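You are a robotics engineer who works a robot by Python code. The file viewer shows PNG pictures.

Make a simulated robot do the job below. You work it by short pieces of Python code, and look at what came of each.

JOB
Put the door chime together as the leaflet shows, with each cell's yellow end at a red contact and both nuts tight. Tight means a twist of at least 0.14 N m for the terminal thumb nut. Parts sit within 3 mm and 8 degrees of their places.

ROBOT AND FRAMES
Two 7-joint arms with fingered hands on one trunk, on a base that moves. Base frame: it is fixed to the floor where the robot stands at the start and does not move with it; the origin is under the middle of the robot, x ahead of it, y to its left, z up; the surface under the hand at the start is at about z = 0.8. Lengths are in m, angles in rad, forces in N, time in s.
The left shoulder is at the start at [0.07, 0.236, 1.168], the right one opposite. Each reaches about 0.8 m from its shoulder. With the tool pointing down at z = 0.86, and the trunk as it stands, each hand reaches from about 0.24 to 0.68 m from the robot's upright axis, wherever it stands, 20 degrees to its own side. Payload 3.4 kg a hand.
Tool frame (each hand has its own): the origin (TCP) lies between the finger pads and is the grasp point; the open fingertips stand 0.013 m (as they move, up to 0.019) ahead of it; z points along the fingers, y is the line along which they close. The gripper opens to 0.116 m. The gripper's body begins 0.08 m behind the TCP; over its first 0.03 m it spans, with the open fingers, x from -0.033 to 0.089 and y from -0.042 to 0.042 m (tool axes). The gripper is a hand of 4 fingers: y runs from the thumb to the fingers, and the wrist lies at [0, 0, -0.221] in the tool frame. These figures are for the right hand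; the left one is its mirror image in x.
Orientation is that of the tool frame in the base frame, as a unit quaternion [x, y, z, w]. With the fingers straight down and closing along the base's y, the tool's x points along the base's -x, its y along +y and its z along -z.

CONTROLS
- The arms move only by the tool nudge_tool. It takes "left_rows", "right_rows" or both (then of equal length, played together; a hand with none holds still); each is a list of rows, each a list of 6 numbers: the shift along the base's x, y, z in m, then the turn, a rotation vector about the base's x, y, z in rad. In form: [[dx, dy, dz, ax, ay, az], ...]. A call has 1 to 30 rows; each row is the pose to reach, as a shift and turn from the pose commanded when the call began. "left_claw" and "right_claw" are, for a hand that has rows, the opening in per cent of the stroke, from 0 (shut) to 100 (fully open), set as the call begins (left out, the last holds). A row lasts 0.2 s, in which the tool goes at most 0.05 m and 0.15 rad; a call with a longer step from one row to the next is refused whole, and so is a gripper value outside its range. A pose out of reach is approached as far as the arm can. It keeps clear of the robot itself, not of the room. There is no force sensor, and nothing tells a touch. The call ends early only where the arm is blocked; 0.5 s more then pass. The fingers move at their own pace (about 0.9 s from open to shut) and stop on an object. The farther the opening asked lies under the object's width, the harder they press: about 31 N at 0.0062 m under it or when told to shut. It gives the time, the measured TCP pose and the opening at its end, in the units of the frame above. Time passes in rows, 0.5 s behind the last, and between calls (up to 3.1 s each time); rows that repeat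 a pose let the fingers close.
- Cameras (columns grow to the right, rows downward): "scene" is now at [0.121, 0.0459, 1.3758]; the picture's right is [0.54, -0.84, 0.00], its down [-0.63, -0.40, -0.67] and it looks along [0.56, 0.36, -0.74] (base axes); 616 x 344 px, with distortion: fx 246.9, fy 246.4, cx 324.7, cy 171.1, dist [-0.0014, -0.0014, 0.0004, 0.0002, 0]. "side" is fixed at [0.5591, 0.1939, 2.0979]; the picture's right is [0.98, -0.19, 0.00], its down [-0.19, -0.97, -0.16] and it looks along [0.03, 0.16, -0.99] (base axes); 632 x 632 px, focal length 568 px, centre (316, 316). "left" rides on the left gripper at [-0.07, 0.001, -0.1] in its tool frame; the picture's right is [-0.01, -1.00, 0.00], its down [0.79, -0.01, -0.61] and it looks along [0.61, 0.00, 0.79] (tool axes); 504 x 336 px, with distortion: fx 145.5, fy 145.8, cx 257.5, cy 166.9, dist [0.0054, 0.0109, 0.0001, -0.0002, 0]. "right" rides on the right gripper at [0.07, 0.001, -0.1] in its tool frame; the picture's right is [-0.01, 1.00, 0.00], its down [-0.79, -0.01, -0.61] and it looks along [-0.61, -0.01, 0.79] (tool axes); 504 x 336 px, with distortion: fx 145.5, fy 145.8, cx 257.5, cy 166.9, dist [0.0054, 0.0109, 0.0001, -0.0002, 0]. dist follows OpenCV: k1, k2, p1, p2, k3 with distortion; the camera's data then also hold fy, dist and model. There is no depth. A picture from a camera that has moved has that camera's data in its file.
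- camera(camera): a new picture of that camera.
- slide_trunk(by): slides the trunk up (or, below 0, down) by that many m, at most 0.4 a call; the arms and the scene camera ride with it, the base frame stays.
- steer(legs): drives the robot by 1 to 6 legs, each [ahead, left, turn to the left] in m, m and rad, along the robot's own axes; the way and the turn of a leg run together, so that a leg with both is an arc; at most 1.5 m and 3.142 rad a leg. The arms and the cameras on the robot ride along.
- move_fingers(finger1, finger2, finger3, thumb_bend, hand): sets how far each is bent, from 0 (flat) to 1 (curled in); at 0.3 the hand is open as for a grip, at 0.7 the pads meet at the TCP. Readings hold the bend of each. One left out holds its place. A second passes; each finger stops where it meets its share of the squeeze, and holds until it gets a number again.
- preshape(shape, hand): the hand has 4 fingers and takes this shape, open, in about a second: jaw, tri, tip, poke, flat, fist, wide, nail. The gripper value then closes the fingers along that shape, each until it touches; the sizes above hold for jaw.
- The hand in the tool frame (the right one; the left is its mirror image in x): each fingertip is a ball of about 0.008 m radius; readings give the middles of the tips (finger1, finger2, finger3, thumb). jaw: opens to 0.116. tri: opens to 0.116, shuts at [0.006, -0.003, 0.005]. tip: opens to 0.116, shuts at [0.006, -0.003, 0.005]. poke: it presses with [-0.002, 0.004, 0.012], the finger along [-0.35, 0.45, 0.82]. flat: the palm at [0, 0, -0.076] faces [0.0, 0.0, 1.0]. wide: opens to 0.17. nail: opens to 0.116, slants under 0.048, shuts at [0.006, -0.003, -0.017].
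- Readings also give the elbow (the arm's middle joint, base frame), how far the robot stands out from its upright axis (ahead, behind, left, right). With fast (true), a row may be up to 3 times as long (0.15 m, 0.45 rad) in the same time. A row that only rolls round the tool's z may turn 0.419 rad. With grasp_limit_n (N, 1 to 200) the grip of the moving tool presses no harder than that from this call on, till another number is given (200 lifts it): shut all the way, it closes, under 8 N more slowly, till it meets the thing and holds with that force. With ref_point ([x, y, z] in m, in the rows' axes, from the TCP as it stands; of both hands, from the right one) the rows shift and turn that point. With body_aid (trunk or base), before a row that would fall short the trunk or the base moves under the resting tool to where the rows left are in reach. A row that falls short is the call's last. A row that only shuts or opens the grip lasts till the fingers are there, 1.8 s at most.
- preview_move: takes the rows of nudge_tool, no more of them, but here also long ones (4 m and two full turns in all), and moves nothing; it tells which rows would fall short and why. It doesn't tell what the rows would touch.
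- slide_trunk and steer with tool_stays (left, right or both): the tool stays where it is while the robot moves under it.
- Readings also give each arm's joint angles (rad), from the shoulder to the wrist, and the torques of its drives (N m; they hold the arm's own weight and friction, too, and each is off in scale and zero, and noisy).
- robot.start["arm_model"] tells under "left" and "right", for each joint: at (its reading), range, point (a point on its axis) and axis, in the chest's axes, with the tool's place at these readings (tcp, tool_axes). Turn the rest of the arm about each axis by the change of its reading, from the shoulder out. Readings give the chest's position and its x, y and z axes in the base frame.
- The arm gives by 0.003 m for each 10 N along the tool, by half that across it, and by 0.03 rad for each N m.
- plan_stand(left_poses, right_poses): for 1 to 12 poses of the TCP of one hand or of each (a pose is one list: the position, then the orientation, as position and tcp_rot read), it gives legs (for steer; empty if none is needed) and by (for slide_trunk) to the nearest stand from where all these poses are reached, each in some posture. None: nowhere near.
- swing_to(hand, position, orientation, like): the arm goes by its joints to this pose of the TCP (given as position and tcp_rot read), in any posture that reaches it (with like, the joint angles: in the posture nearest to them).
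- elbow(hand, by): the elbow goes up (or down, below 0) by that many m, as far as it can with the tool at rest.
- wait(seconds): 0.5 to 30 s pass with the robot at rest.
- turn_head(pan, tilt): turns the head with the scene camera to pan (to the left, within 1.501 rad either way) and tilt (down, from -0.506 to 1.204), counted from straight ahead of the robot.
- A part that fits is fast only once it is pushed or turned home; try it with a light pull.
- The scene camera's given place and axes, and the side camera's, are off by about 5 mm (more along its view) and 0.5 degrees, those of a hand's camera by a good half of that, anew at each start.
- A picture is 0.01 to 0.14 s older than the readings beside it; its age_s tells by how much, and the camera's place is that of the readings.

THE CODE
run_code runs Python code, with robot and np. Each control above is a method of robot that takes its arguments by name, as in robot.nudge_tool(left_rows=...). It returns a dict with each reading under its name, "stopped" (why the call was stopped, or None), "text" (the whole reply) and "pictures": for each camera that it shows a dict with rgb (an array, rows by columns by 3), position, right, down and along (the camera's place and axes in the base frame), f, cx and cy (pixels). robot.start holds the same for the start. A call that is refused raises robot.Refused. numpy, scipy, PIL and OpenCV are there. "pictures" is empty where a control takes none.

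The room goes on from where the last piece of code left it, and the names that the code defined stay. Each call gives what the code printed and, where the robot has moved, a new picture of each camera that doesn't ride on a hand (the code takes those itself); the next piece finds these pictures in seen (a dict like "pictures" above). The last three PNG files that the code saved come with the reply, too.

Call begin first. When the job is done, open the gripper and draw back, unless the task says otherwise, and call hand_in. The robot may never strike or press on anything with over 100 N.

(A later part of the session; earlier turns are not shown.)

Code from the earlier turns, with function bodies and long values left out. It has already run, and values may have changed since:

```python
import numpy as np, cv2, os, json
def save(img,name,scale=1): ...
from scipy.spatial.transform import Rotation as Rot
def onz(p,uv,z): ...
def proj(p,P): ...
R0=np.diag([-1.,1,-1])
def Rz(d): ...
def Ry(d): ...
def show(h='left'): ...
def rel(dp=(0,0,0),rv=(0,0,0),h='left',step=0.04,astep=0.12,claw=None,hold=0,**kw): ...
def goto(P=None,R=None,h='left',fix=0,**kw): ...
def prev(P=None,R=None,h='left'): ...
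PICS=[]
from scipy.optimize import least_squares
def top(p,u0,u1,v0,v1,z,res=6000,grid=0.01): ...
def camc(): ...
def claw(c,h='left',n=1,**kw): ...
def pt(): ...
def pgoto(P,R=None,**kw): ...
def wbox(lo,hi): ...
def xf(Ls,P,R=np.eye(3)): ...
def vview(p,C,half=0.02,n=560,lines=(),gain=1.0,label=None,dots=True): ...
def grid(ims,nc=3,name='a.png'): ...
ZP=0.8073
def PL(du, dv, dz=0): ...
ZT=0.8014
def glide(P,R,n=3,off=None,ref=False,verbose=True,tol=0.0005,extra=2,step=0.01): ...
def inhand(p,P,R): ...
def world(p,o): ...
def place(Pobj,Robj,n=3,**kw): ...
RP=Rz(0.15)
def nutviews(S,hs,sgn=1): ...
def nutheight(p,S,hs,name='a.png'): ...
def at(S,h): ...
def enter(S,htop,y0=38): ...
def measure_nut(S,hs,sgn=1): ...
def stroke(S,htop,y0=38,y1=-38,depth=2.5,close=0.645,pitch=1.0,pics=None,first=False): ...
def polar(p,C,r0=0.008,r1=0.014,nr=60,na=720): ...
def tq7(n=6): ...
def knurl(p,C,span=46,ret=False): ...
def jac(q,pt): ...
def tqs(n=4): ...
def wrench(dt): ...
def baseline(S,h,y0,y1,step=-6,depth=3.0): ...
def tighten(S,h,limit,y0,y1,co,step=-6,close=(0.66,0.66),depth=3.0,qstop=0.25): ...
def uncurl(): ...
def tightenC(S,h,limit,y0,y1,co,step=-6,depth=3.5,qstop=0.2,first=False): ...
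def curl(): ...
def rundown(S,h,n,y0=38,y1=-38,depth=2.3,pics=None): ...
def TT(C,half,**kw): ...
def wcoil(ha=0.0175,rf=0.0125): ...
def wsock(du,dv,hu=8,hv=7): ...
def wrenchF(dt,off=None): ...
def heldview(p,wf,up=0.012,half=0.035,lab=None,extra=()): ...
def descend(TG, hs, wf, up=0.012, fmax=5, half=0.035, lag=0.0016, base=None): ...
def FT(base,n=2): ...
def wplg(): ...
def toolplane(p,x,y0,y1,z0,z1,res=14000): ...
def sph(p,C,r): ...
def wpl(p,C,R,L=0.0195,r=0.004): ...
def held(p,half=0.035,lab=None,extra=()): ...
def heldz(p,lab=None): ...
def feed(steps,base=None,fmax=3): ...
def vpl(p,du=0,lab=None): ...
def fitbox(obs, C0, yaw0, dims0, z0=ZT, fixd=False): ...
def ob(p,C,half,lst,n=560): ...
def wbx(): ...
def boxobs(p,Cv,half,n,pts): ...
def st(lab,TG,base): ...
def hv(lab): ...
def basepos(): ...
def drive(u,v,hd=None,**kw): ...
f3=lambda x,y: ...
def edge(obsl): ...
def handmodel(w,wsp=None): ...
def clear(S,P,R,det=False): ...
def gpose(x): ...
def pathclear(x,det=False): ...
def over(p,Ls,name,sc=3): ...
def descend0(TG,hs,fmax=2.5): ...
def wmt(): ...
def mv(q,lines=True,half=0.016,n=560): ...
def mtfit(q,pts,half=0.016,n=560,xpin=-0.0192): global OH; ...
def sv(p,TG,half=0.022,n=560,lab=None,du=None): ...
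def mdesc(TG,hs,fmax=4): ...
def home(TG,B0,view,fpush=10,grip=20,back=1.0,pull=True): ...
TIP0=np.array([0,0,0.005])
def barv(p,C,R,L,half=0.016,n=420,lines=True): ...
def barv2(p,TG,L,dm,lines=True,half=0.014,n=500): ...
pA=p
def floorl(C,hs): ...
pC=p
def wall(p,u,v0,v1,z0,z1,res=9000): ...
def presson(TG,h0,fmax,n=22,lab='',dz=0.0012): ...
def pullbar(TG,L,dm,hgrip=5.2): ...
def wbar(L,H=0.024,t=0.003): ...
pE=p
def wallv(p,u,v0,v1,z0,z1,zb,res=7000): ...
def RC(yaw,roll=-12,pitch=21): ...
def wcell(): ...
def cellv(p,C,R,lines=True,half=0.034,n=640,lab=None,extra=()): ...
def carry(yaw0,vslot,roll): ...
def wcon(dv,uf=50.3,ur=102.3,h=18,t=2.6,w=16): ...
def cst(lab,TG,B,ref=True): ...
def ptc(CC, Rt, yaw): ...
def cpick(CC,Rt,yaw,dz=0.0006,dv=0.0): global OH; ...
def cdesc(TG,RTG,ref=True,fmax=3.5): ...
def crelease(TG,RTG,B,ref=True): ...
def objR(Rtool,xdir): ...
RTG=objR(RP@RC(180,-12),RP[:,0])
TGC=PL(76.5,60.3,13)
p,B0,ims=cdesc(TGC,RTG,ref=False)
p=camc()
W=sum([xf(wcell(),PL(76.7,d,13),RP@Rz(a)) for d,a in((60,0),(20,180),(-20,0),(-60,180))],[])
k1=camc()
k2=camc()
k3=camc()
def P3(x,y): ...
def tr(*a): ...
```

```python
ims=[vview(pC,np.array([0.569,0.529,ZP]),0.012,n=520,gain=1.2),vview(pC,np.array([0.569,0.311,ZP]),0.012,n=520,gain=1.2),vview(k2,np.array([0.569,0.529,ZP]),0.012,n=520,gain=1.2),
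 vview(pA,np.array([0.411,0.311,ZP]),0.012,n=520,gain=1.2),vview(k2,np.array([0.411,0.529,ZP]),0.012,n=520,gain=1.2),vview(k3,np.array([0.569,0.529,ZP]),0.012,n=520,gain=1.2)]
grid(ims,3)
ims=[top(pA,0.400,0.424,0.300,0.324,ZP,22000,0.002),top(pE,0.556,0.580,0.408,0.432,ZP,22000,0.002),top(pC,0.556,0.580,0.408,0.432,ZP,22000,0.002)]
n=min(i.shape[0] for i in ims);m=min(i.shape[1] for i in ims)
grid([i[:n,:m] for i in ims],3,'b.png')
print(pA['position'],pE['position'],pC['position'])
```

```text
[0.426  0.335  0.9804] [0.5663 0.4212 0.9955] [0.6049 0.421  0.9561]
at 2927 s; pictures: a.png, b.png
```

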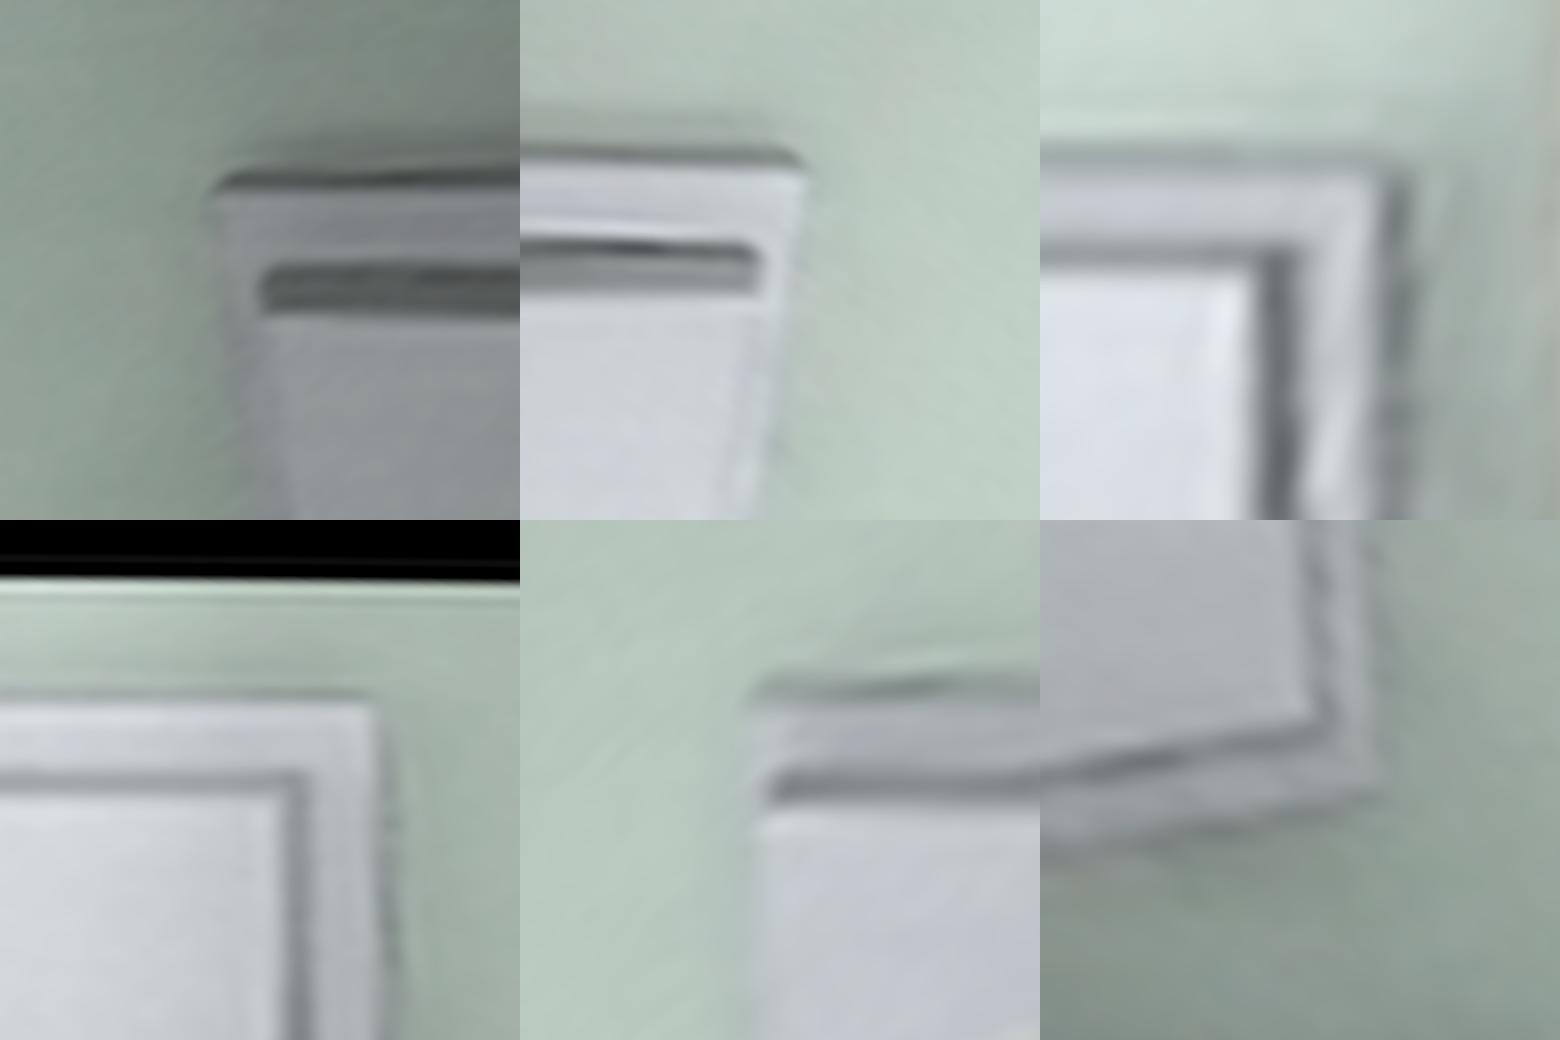

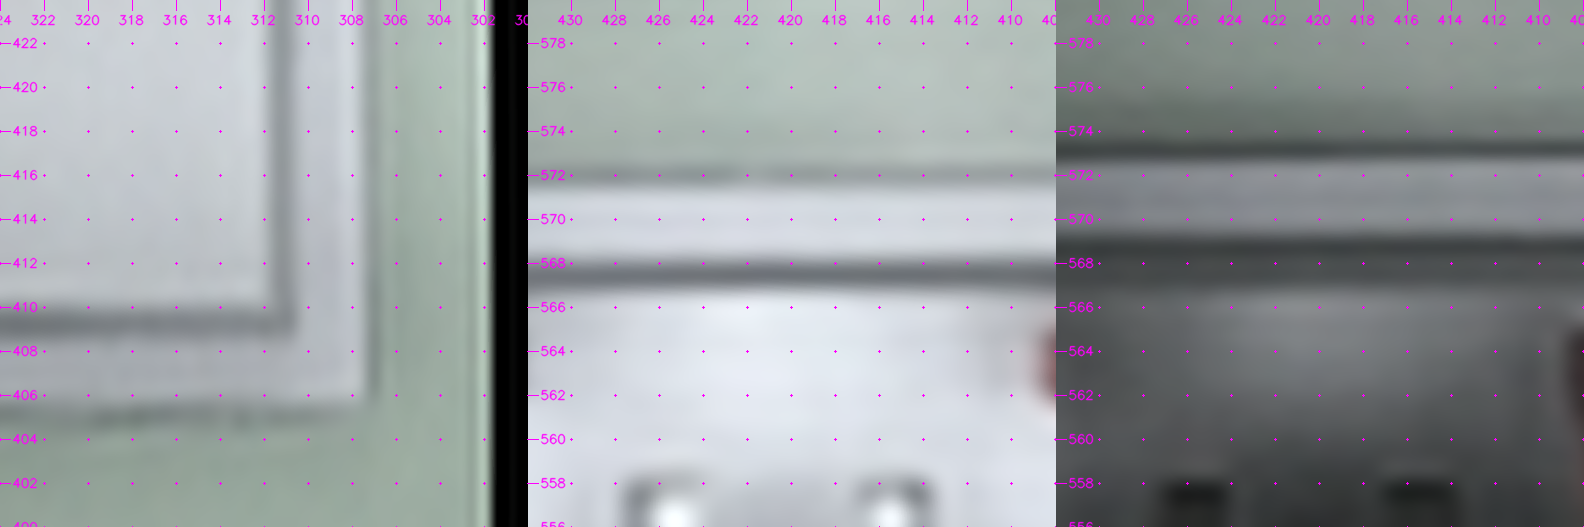

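```python
DCV=np.array([0.166,0.226,0.042])
def wcov(inner=False):
    a,b,h=DCV[0]/2,DCV[1]/2,DCV[2]
    L=wbox([-a,-b,0],[a,b,h])+wbox([-0.009,-0.045,h],[0.009,0.045,h+0.012])
    return L
CCV=np.array([0.6745,0.4332,ZT]);RCV=Rz(0.1)
goto([0.65,0.435,0.93],Rz(90)@R0,step=0.02)
claw(30,n=4)
Rt=Rz(90.1)@R0
p=glide(CCV+[0,0,0.042+0.008+0.035],Rt,n=4,off=TIP0,step=0.015);show();pt()
k4=p
over(p,xf(wcov(),CCV,RCV),'b.png')
def covv(p,C,R,lines=True,n=420,half=0.016):
    W=xf(wcov(),C,R) if lines else []
    a,b,h=DCV[0]/2,DCV[1]/2,DCV[2]
    return [vview(p,C+R@np.array(x),half,n=n,lines=W,gain=0.7) for x in([-a,0.06,h],[0,0.040,h+0.012],[a,0.06,h],[-a,-b,h],[0,-0.040,h+0.012],[a,-b,h])]
grid(covv(p,CCV,RCV),3)
```

```text
glide: meas-target [ 1.51  0.41 -0.15] est [ 0.6   0.16 -0.06] rot [-0.03 -0.13  0.01] n 6
left P [0.6759 0.4336 0.8918] rpy [-0.16  0.02 90.14] w 0.0332 q [1.356, 0.553, -1.435, 1.203, -1.749, 1.522, 0.641] stop None
0.0332 [0.58, 0.58, 0.58, 0.59] [[-18.8, 25.3, 5.0], [18.0, 25.0, 4.9], [19.1, -25.3, 5.1], [-18.3, -25.1, 5.4]]
at 2936 s; pictures: scene, side, b.png, a.png
```

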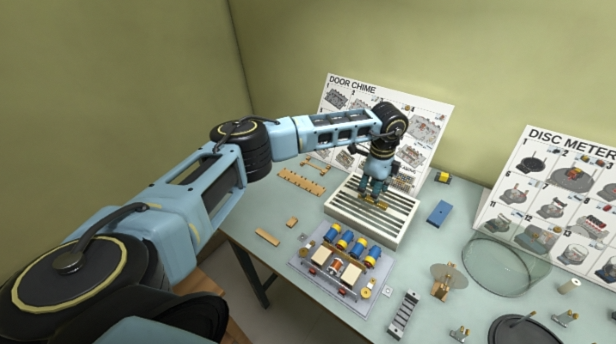

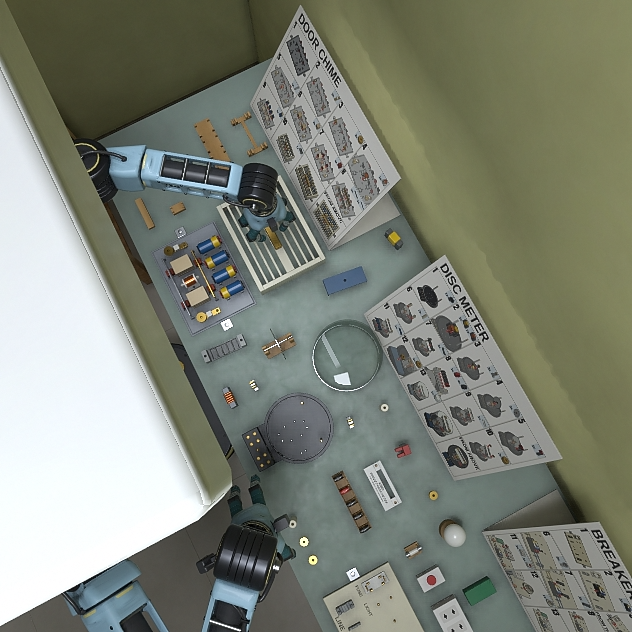

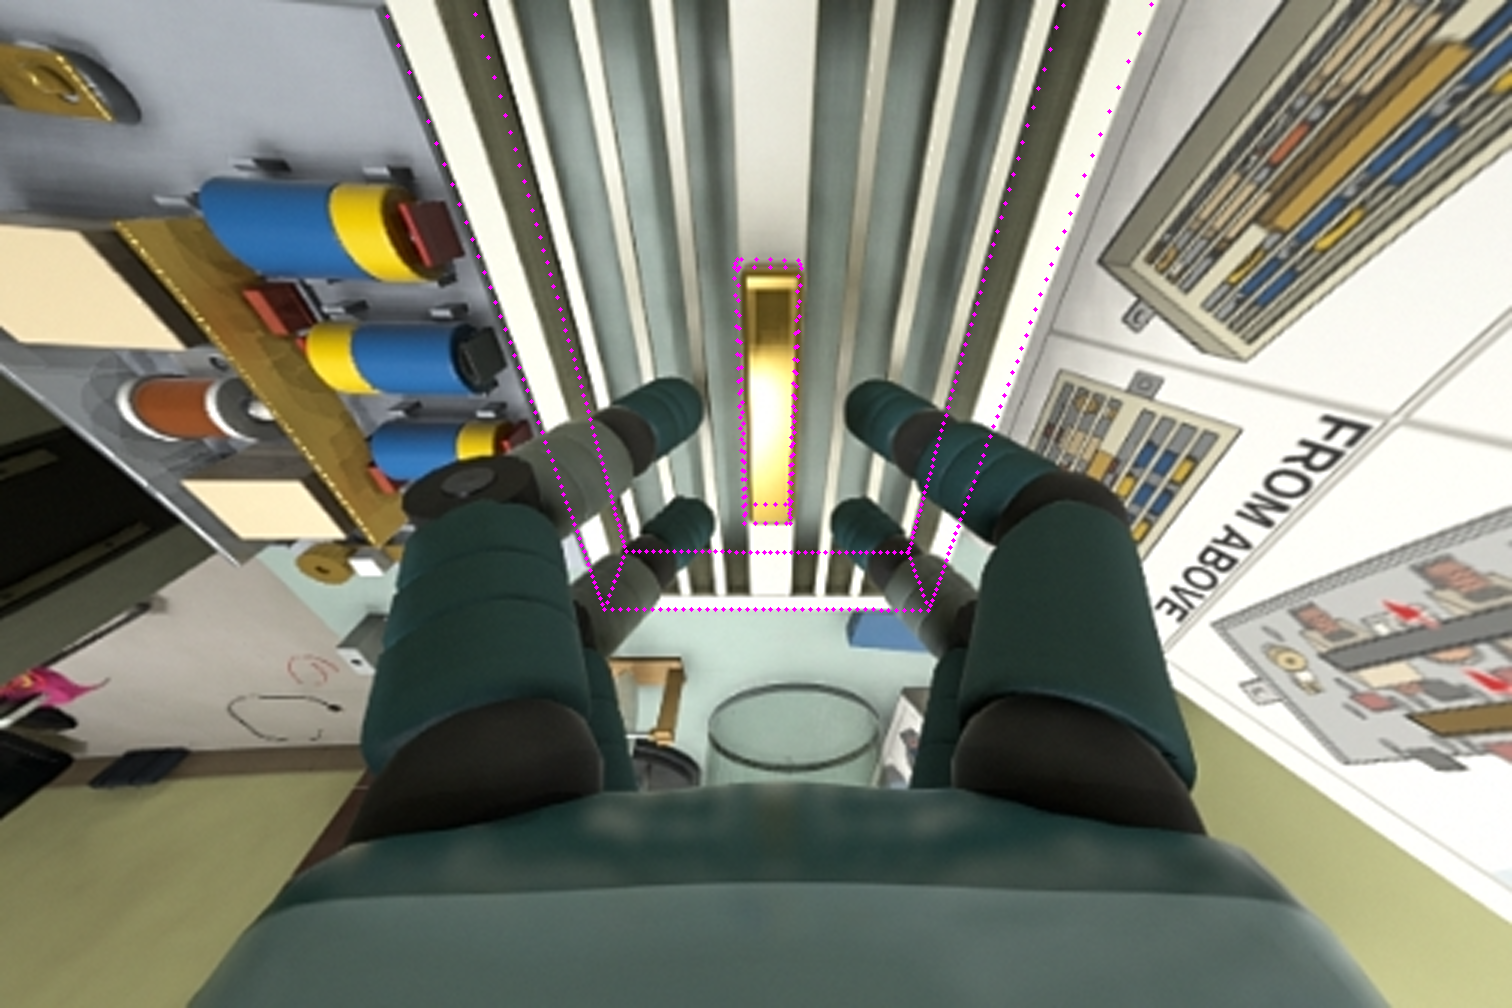

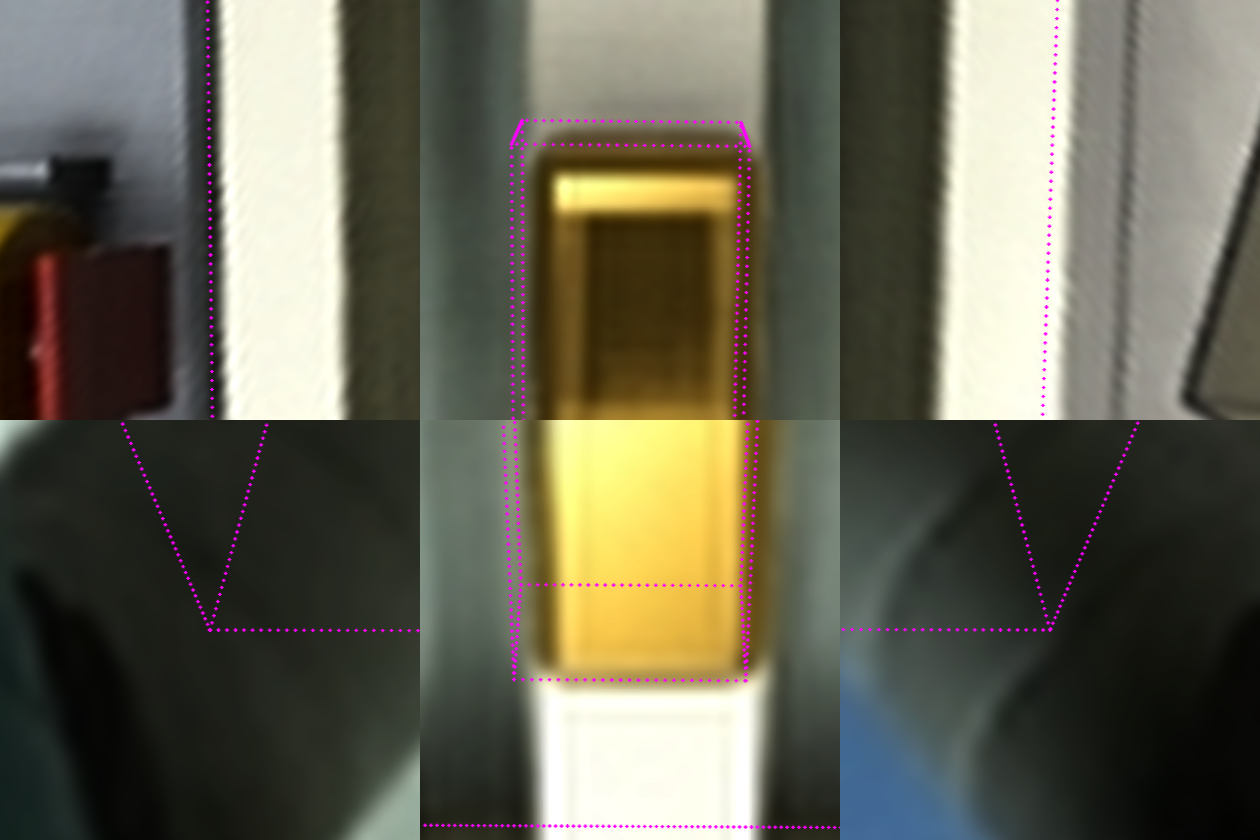

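```python
claw(20.5,n=4);pt()
CCV=np.array([0.6750,0.4329,ZT])
p=glide(CCV+[0,0,0.042+0.007+0.010],Rt,n=3,off=TIP0)
B0=tqs(3)
p=glide(CCV+[0,0,0.042+0.0068],Rt,n=3,off=TIP0)
print(FT(B0).round(1));pt()
def hv(p,C,R,lines=True,n=520):
    return vview(p,C+R@[0,0.0,0.050],0.05,n=n,lines=xf(wcov(),C,R) if lines else [],gain=0.8)
ims=[hv(p,CCV,RCV)]
claw(0,n=4,grasp_limit_n=8);pt()
claw(0,n=3,grasp_limit_n=28);pt()
print(FT(B0).round(1))
p=camc();k5=p
ims.append(hv(p,CCV,RCV))
grid(ims,2)
over(p,xf(wcov(),CCV,RCV),'b.png')
```

```text
0.0235 [0.62, 0.62, 0.62, 0.62] [[-18.0, 20.5, 5.5], [18.7, 20.2, 5.3], [19.0, -19.9, 4.4], [-18.0, -19.5, 5.7]]
glide: meas-target [ 0.12 -0.57 -0.57] est [ 0.05 -0.23 -0.23] rot [-0.09 -0.04 -0.01] n 4
glide: meas-target [0.18 0.57 0.9 ] est [0.07 0.23 0.36] rot [-0.03 -0.16  0.05] n 5
[ 0.6  0.  -3. ]
0.0245 [0.62, 0.62, 0.62, 0.61] [[-18.8, 18.5, 5.5], [19.2, 19.1, 4.9], [18.6, -19.3, 4.1], [-18.2, -20.1, 3.7]]
0.0158 [0.66, 0.66, 0.65, 0.64] [[-20.1, 14.2, 4.5], [19.1, 13.8, 5.0], [19.6, -15.4, 3.9], [-18.0, -15.2, 4.0]]
0.0166 [0.67, 0.66, 0.66, 0.64] [[-19.3, 13.3, 4.0], [19.1, 13.3, 3.8], [18.7, -13.7, 4.2], [-17.4, -14.2, 2.9]]
[ 0.2 -0.1  1.1]
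at 2949 s; pictures: scene, side, a.png, b.png
```

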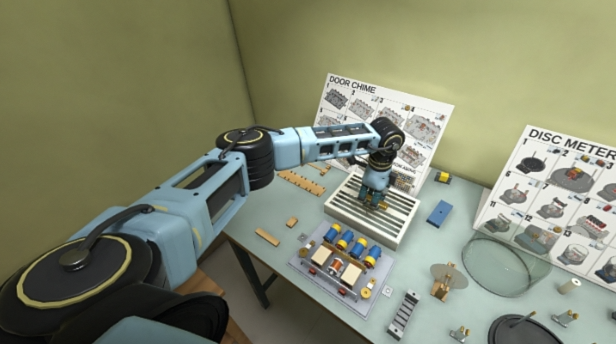

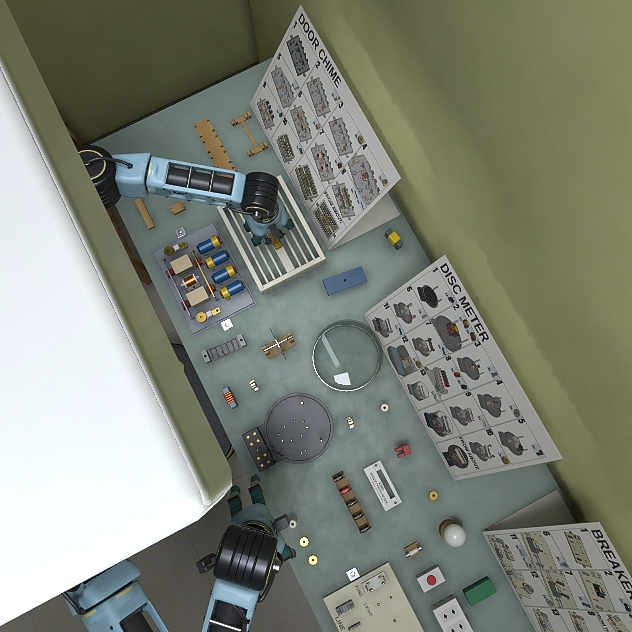

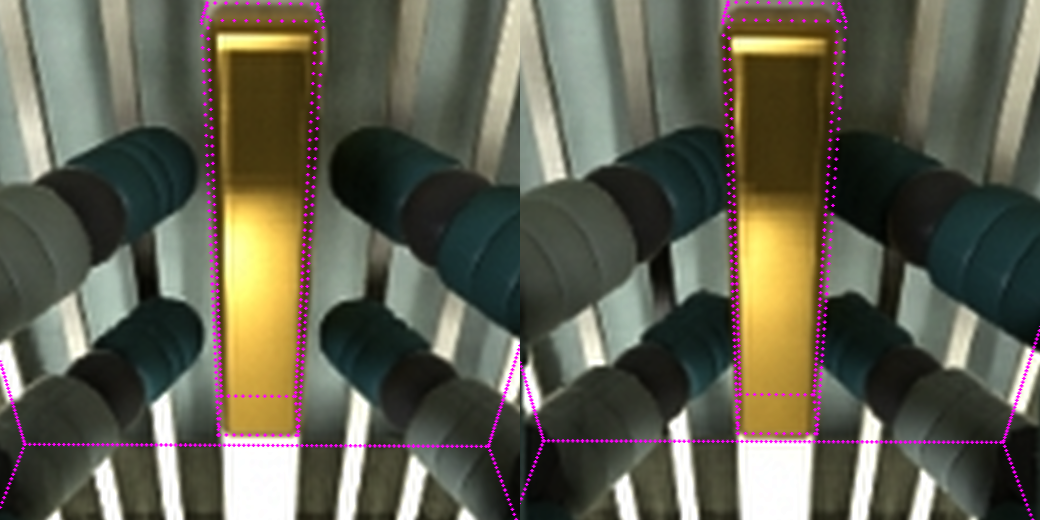

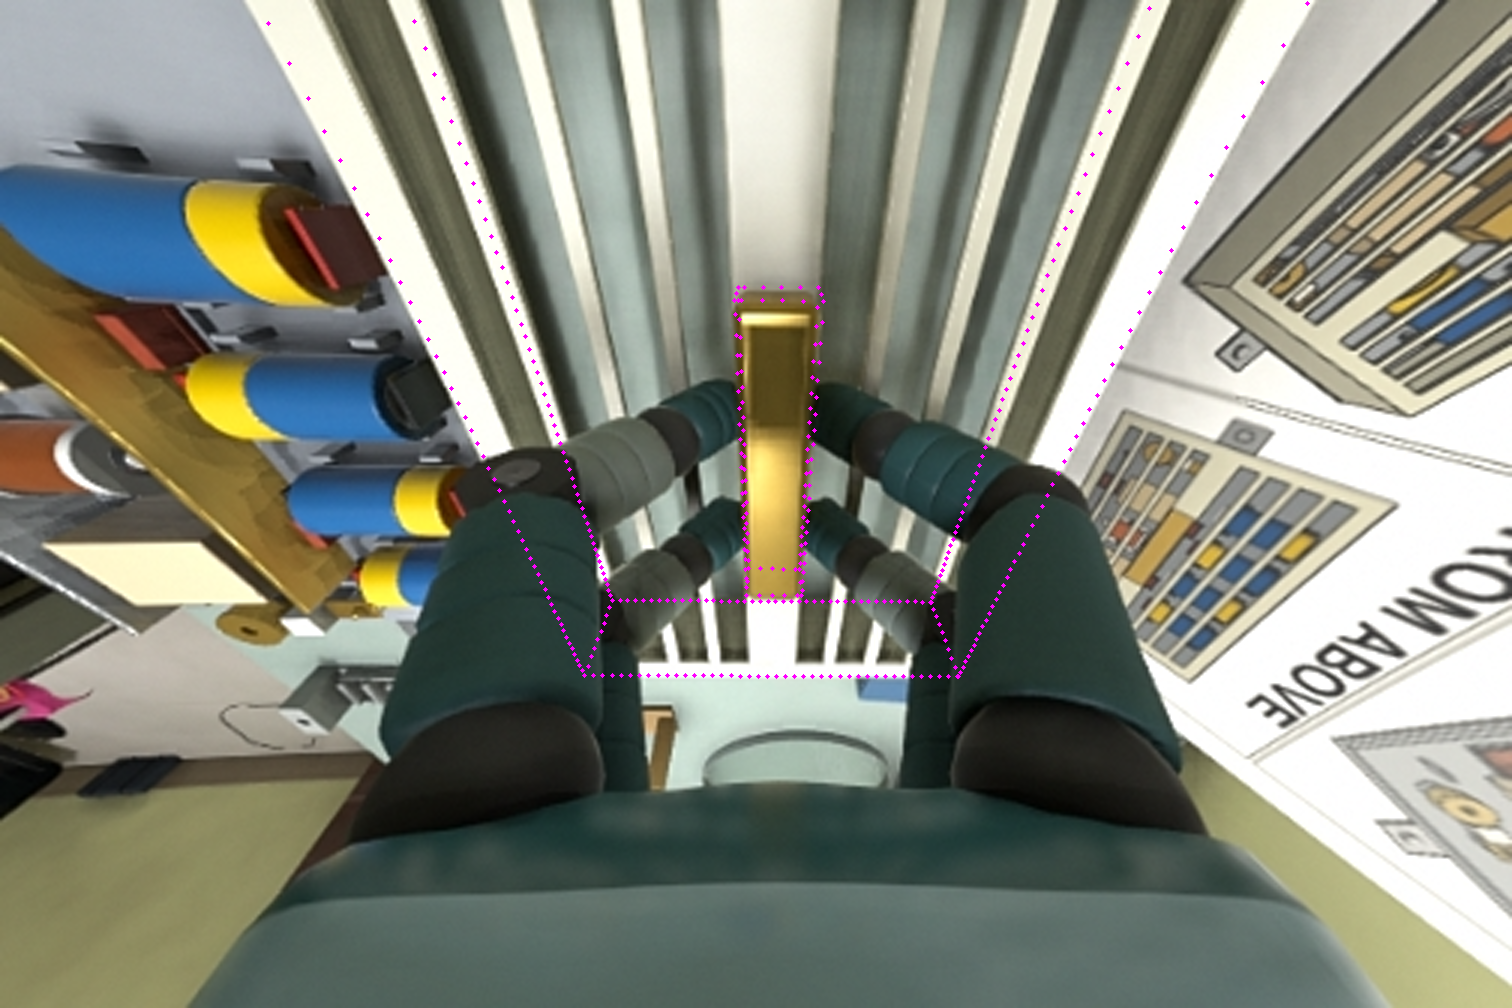

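```python
from scipy.ndimage import map_coordinates,gaussian_filter1d
def fitcov(p,C,R,verbose=True,iters=3):
    g=p['rgb'].astype(float).mean(2);h=DCV[2]
    # edges: (axis, side, param index, sign of gradient going outward, list of along positions)
    par=np.array([0.083,0.0735,0.009,0.113,0.1035])
    E=[(0,s,0,-1,np.linspace(0.0,0.078,14)) for s in(-1,1)]+[(0,s,1,1,np.linspace(0.012,0.078,14)) for s in(-1,1)]
    E+=[(0,s,2,-1,np.r_[np.linspace(0.052,0.08,7),np.linspace(-0.098,-0.065,5)]) for s in(-1,1)]
    E+=[(1,-1,3,-1,np.linspace(-0.05,0.02,10)),(1,-1,4,1,np.array([-0.021,-0.018,-0.015,0.015,0.018,0.021]))]
    x=np.r_[np.zeros(6),par[1:3]]
    def mp(ax,s,d,t): return np.array([s*d,t,h]) if ax==0 else np.array([t,s*d,h])
    for it in range(iters):
        Rr=Rot.from_rotvec(x[3:6]).as_matrix()@R;Cc=C+x[:3];pp=par.copy();pp[1:3]=x[6:8];pp[4]=0.113-(0.083-x[6]);obs=[]
        for ax,s,k,sg,ts in E:
            for t in ts:
                w=(0.003 if it==0 else 0.0018)*(2 if ax==1 else 1);ds=pp[k]+np.linspace(-w,w,61)
                X=Cc+np.array([mp(ax,s,d,t) for d in ds])@Rr.T;uv=proj(p,X)
                if uv.min()<2 or uv[:,0].max()>501 or uv[:,1].max()>260: continue
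                pr=map_coordinates(g,[uv[:,1],uv[:,0]],order=3);gr=gaussian_filter1d(pr,2,order=1,mode='nearest')*sg;i=np.argmax(gr)
                if 3<i<57 and (pr[-1]-pr[0])*sg>15: obs.append((ax,s,k,t,uv[i]))
        def f(x):
            Rr=Rot.from_rotvec(x[3:6]).as_matrix()@R;Cc=C+x[:3];pp=par.copy();pp[1:3]=x[6:8];pp[4]=0.113-(0.083-x[6])
            A=proj(p,Cc+np.array([mp(ax,s,pp[k],t) for ax,s,k,t,uv in obs])@Rr.T);B=proj(p,Cc+np.array([mp(ax,s,pp[k],t+0.001) for ax,s,k,t,uv in obs])@Rr.T)
            d=B-A;d/=np.linalg.norm(d,axis=1)[:,None];e=np.array([o[4] for o in obs])-A
            return d[:,0]*e[:,1]-d[:,1]*e[:,0]
        s_=least_squares(f,x,loss='soft_l1',f_scale=0.2,x_scale=0.001);x=s_.x
    if verbose: print('fit n',len(obs),'d',(x[:3]*1000).round(2),'rot',np.degrees(x[3:6]).round(2),'par',(x[6:]*1000).round(2),'rms',np.sqrt(np.mean(s_.fun**2)).round(2))
    return C+x[:3],Rot.from_rotvec(x[3:6]).as_matrix()@R
for q in(k4,k5):
    Cf,Rf=fitcov(q,CCV,RCV)
OH=inhand(k5,Cf,Rf);print(OH)
rel([0,0,0.012],step=0.002,hold=1);pt();print(FT(B0).round(1))
p=camc();Cf,Rf=fitcov(p,*world(p,OH));print(Cf, Rot.from_matrix(Rf).as_rotvec(degrees=True).round(2))
over(p,xf(wcov(),Cf,Rf),'b.png')
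```

```text
fit n 96 d [0.87 0.94 0.41] rot [0.05 0.01 0.15] par [72.62  9.58] rms 0.16
code235:24: RuntimeWarning: invalid value encountered in divide
  d=B-A;d/=np.linalg.norm(d,axis=1)[:,None];e=np.array([o[4] for o in obs])-A
fit n 96 d [-0.27  1.04  1.49] rot [ 0.11 -0.25  0.18] par [72.48  9.55] rms 0.35
(array([-0.001 , -0.0008,  0.0514]), array([[-0.0024, -1.    ,  0.004 ],
       [-1.    ,  0.0024,  0.0041],
       [-0.0041, -0.004 , -1.    ]]))
0.0165 [0.67, 0.66, 0.66, 0.64] [[-19.3, 13.3, 4.0], [19.1, 13.3, 3.8], [18.7, -13.7, 4.2], [-17.4, -14.2, 2.9]]
[-0.3 -0.2  2.1]
fit n 94 d [0.47 0.05 0.06] rot [ 0.08 -0.69 -0.12] par [72.49  9.67] rms 0.26
[0.6764 0.4332 0.8144] [ 0.23 -0.99  0.16]
at 2951 s; pictures: scene, side, b.png
```

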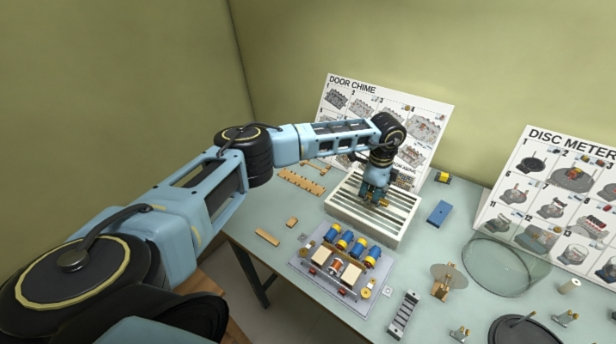

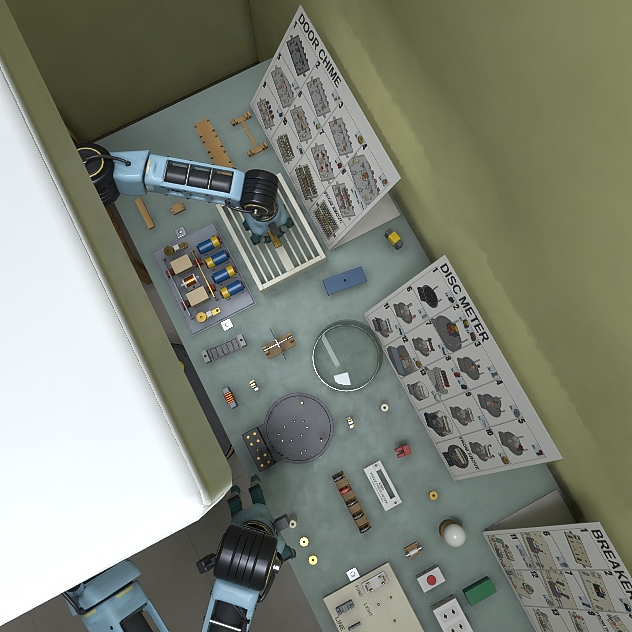

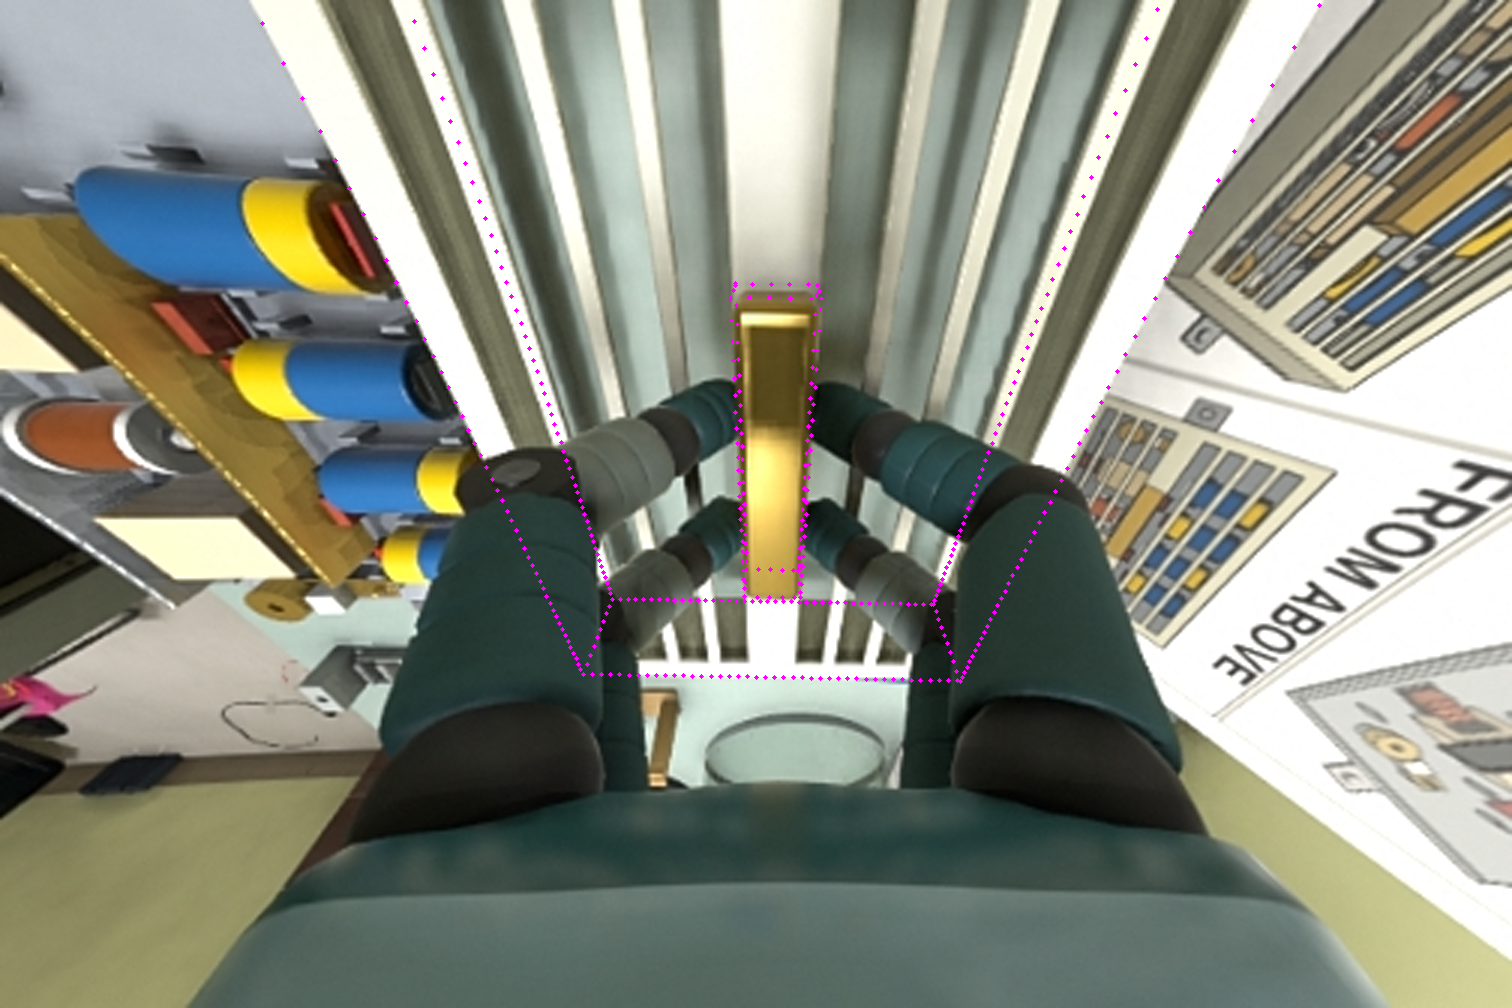

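```python
def prof(p,A,B,n=801,off=(0,0,0),m=5):
    t=np.linspace(0,1,n)[:,None];out=0
    for k in np.linspace(-1,1,m):
        X=np.array(A)*(1-t)+np.array(B)*t+k*np.array(off);uv=proj(p,X)
        out=out+np.stack([map_coordinates(p['rgb'][...,c].astype(float),[uv[:,1],uv[:,0]],order=3) for c in range(3)],1)
    return out/m
def edges(pr,a,b,thr=1.0,ch=None):
    g=pr.mean(1) if ch is None else pr[:,ch];d=gaussian_filter1d(g,1.5,order=1)/((b-a)/(len(g)-1));x=np.linspace(a,b,len(g))
    return [(round(float(x[i]),2),int(d[i])) for i in range(1,len(g)-1) if abs(d[i])>thr and abs(d[i])>=abs(d[i-1]) and abs(d[i])>abs(d[i+1])]
print('k1 handle',edges(prof(k1,[0.675,0.37,0.8554],[0.675,0.50,0.8554],1301,(0.003,0,0)),370,500,20,2))
print('k1 frame',edges(prof(k1,[0.6925,0.31,0.8434],[0.6925,0.56,0.8434],2501,(0.003,0,0)),310,560,14,2))
for q,(C,R) in((k4,fitcov(k4,CCV,RCV)),(p,(Cf,Rf))):
    print('near',edges(prof(q,C+R@[0,0.03,0.054],C+R@[0,0.055,0.054],251,R@[0.003,0,0]),30,55,18,0))
    print('far',edges(prof(q,C+R@[0,-0.06,0.054],C+R@[0,-0.03,0.054],301,R@[0.003,0,0]),-60,-30,10,2))
save(np.hstack([top(k1,0.655,0.695,0.465,0.495,0.8554,16000,0.005),top(k1,0.655,0.695,0.372,0.402,0.8554,16000,0.005)[:640]][:2]) if True else None,'a.png')
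```

```text
k1 handle [(387.5, -87), (389.1, 84), (476.0, -129), (477.7, 102)]
k1 frame [(319.1, 36), (329.6, -95), (535.8, 77), (546.1, -49)]
fit n 96 d [0.87 0.94 0.41] rot [0.05 0.01 0.15] par [72.62  9.58] rms 0.16
near [(39.4, 124), (42.3, -130), (43.6, 39), (44.6, -21), (45.6, 41)]
far [(-48.2, 10), (-46.2, -79), (-42.9, -12)]
near [(39.6, 154), (42.1, -161), (43.1, 39), (46.3, 68)]
far [(-48.3, 11), (-46.2, -91)]
at 2951 s; pictures: a.png
```

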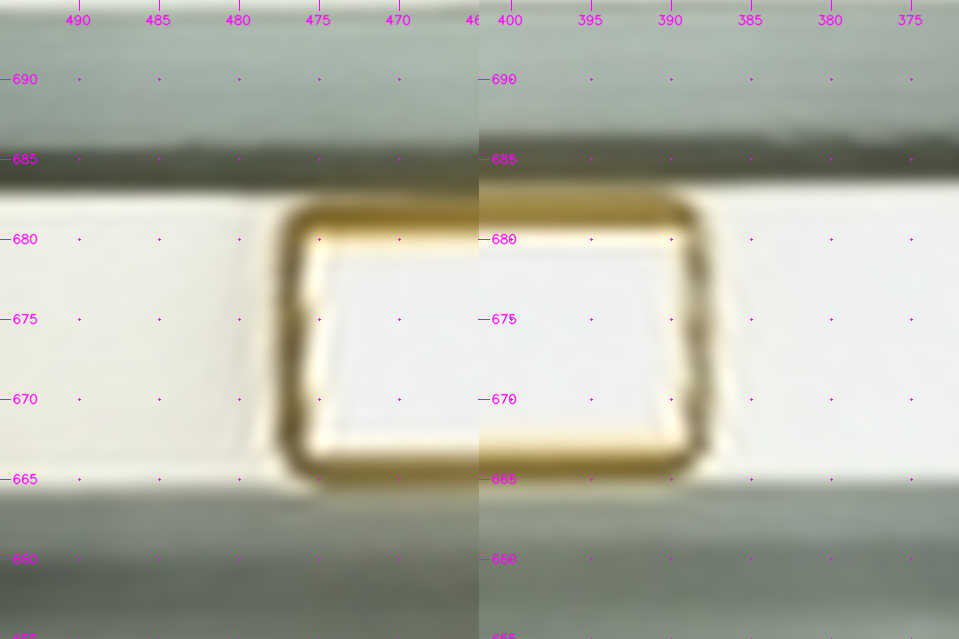

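```python
def refit(p,verbose=True):
    global OH
    C,R=world(p,OH);C,R=fitcov(p,C+R@[0,0.001,0.0004],R,verbose);C=C+R@[0,-0.001,-0.0004];OH=inhand(p,C,R);return C,R
OH=inhand(p,Cf+Rf@[0,-0.001,-0.0004],Rf)
rel([-0.002,0,0.055],step=0.008,hold=1);pt()
p=camc();C,R=refit(p);print(C,Rot.from_matrix(R).as_rotvec(degrees=True).round(2))
TGV=PL(28.3,0,-3.9);print(TGV)
Rt=RP@OH[1].T;Pt=TGV+[0,0,0.065]-Rt@OH[0]
prev(Pt,Rt)
goto(Pt,Rt,step=0.012,hold=1);show()
p=camc();refit(p)
p=place(TGV+[0,0,0.044],RP,n=3,step=0.006)
C,R=refit(p);print(((C-TGV)*1000).round(2),Rot.from_matrix(R@RP.T).as_rotvec(degrees=True).round(2))
def wplate():
    L=[np.array([PL(28.3+a*x,b*y,z) for a,b in((1,1),(1,-1),(-1,-1),(-1,1),(1,1))]) for x,y,z in((78.6,108.5,0),(83.3,113.3,-3.9))]
    for s in(1,-1): L.append(np.array([PL(a*22,s*42+b*16,29) for a,b in((1,1),(1,-1),(-1,-1),(-1,1),(1,1))]))
    return L
over(p,wplate(),'b.png')
```

```text
0.0165 [0.67, 0.66, 0.66, 0.64] [[-19.3, 13.3, 4.0], [19.1, 13.3, 3.8], [18.7, -13.7, 4.2], [-17.4, -14.2, 2.9]]
fit n 93 d [ 0.04  0.36 -0.07] rot [ 0.    0.13 -0.02] par [72.55  9.64] rms 0.33
[0.675  0.4333 0.8694] [ 0.26 -0.89  0.1 ]
[0.4883 0.4203 0.8034]
every row is in reach
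left fingertips at the last pose, as now bent (base frame): [[0.329, 0.556, 0.916], [0.34, 0.519, 0.916], [0.366, 0.527, 0.916], [0.355, 0.563, 0.917]]
left P [0.4865 0.4214 0.9202] rpy [ 0.71  0.39 90.24] w 0.0165 q [1.346, 1.0, -1.44, 2.161, -1.693, 1.587, 1.154] stop None
fit n 92 d [0.19 0.32 0.24] rot [-0.17 -0.21 -0.06] par [72.34  9.62] rms 0.37
glide: meas-target [ 0.63 -0.19 -0.3 ] est [ 0.25 -0.08 -0.12] rot [-0.24 -0.1  -0.03] n 3
fit n 82 d [-0.13 -0.75 -0.29] rot [ 0.13  0.02 -0.03] par [72.45  9.49] rms 0.38
[ 0.5  -0.94 43.41] [-0.12 -0.08 -0.06]
at 2958 s; pictures: scene, side, b.png
```

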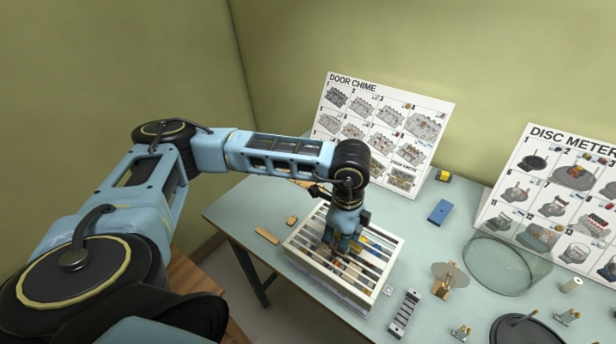

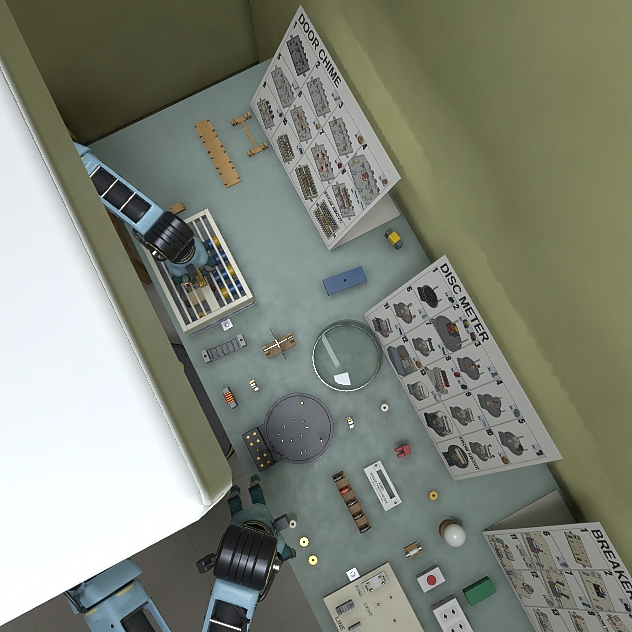

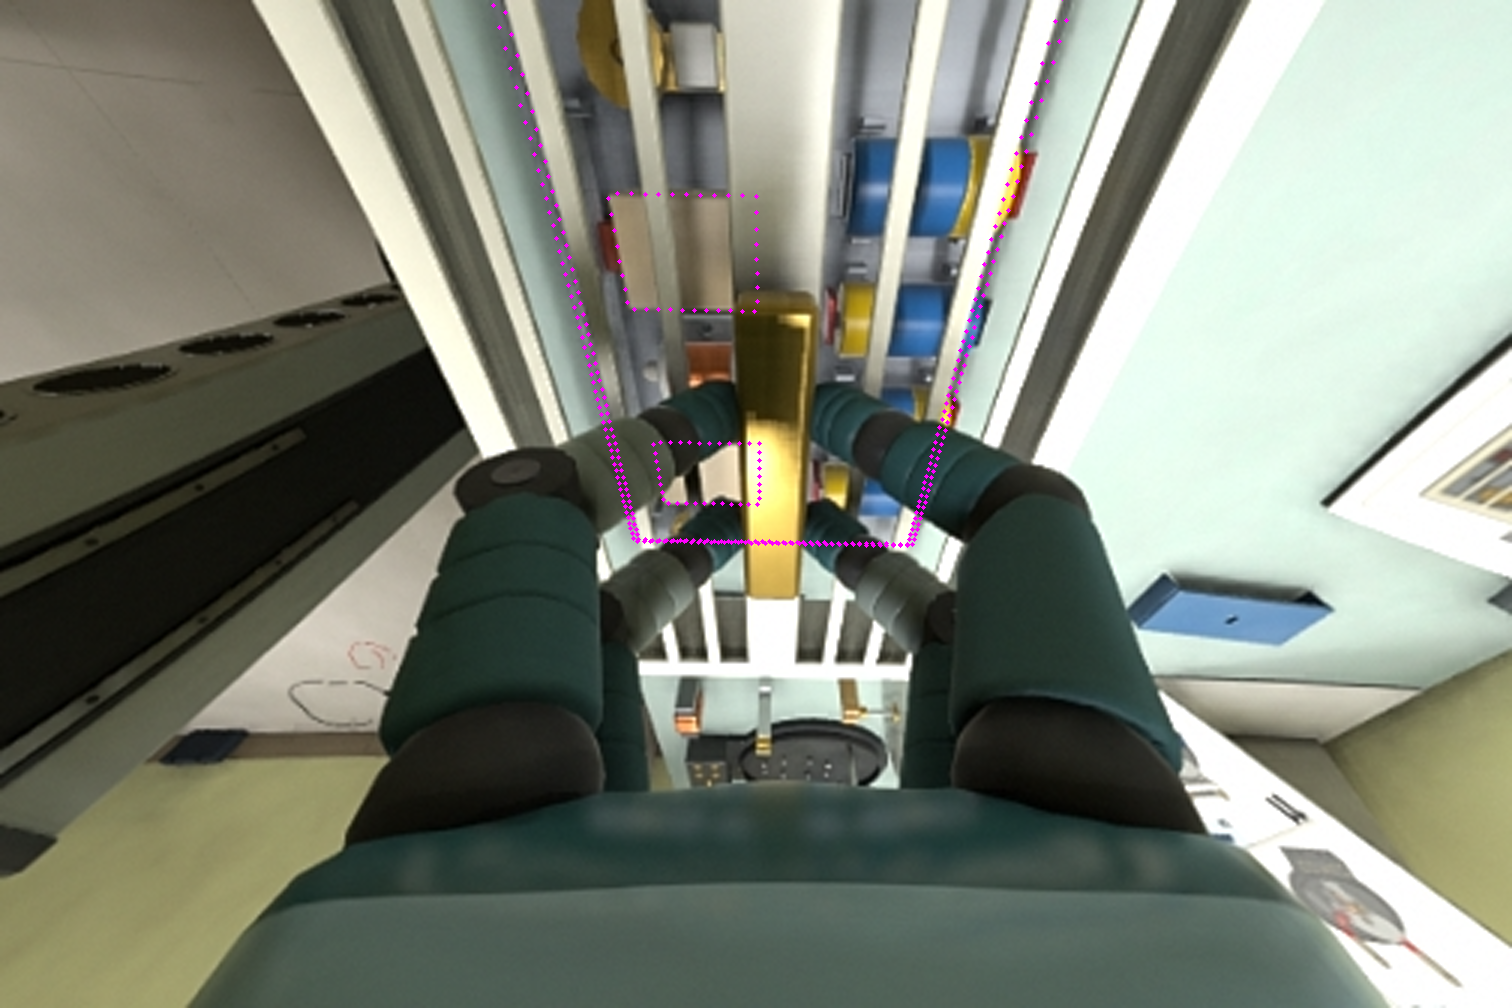

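```python
def refit(p,verbose=True):
    global OH
    C,R=world(p,OH);C,R=fitcov(p,C+R@[0,0.001,0.0004],R,verbose);C=C+R@[0,-0.001,-0.0004]
    e=edges(prof(p,C+R@[0,0.03,0.042],C+R@[0,0.055,0.042],251,R@[0.003,0,0]),30,55,8,2)
    e=max([x for x in e if 42<x[0]<48],key=lambda x:x[1]);C=C+R@[0,(e[0]-HE)/1000,0]
    if verbose: print('handle end',e)
    OH=inhand(p,C,R);return C,R
# reference value of the handle's foot edge from the picture taken right after lifting
q=[x for x in PICS if x['id']>k5['id']][0];Cq=Cf+Rf@[0,-0.001,-0.0004]
print(edges(prof(q,Cq+Rf@[0,0.03,0.042],Cq+Rf@[0,0.055,0.042],251,Rf@[0.003,0,0]),30,55,8,2))
HE=45.0
C,R=refit(p);print(((C-TGV)*1000).round(2))
B0=tqs(3)
for h in(34,24,14):
    p=place(TGV+[0,0,h/1000],RP,n=2,step=0.004,extra=1);print(FT(B0).round(1))
C,R=refit(p);print(((C-TGV)*1000).round(2),Rot.from_matrix(R@RP.T).as_rotvec(degrees=True).round(2))
def pv(p):
    W=wplate()+sum([wcon(d,uf=50.6,ur=102.3,h=20,t=2.8) for d in(60,20)],[])
    return [vview(p,x,0.014,n=460,lines=W,gain=1.3) for x in(PL(-18,55,29),PL(-18,29,29),PL(50,20,20))]
grid(pv(p),3)
over(p,wplate(),'b.png')
```

```text
[(35.9, -16), (37.1, 115), (38.7, 53), (39.8, -172), (41.0, 39), (42.2, 25), (44.6, 82), (46.4, 13), (47.6, 13), (51.2, 8)]
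fit n 82 d [ 0.01 -0.23 -0.07] rot [0.06 0.03 0.02] par [72.47  9.49] rms 0.3
handle end (42.3, 16)
[ 0.51 -3.87 43.34]
glide: meas-target [-0.85 -0.86 -0.14] est [-0.34 -0.34 -0.06] rot [-0.03 -0.08 -0.01] n 3
[-0.1  0.1  0.6]
glide: meas-target [-0.7  -0.09 -0.05] est [-0.28 -0.03 -0.02] rot [ 0.02 -0.04 -0.03] n 2
[-0.1 -0.1 -0.2]
glide: meas-target [1.45 1.08 0.37] est [0.58 0.43 0.15] rot [-0.   -0.1  -0.04] n 3
[-0.3  0.1  1. ]
fit n 94 d [-0.16  3.13  0.01] rot [-0.5   0.48 -0.29] par [72.51  9.45] rms 0.38
handle end (47.0, 12)
[ 1.28  6.21 14.38] [-0.51  0.38 -0.33]
at 2967 s; pictures: scene, side, a.png, b.png
```

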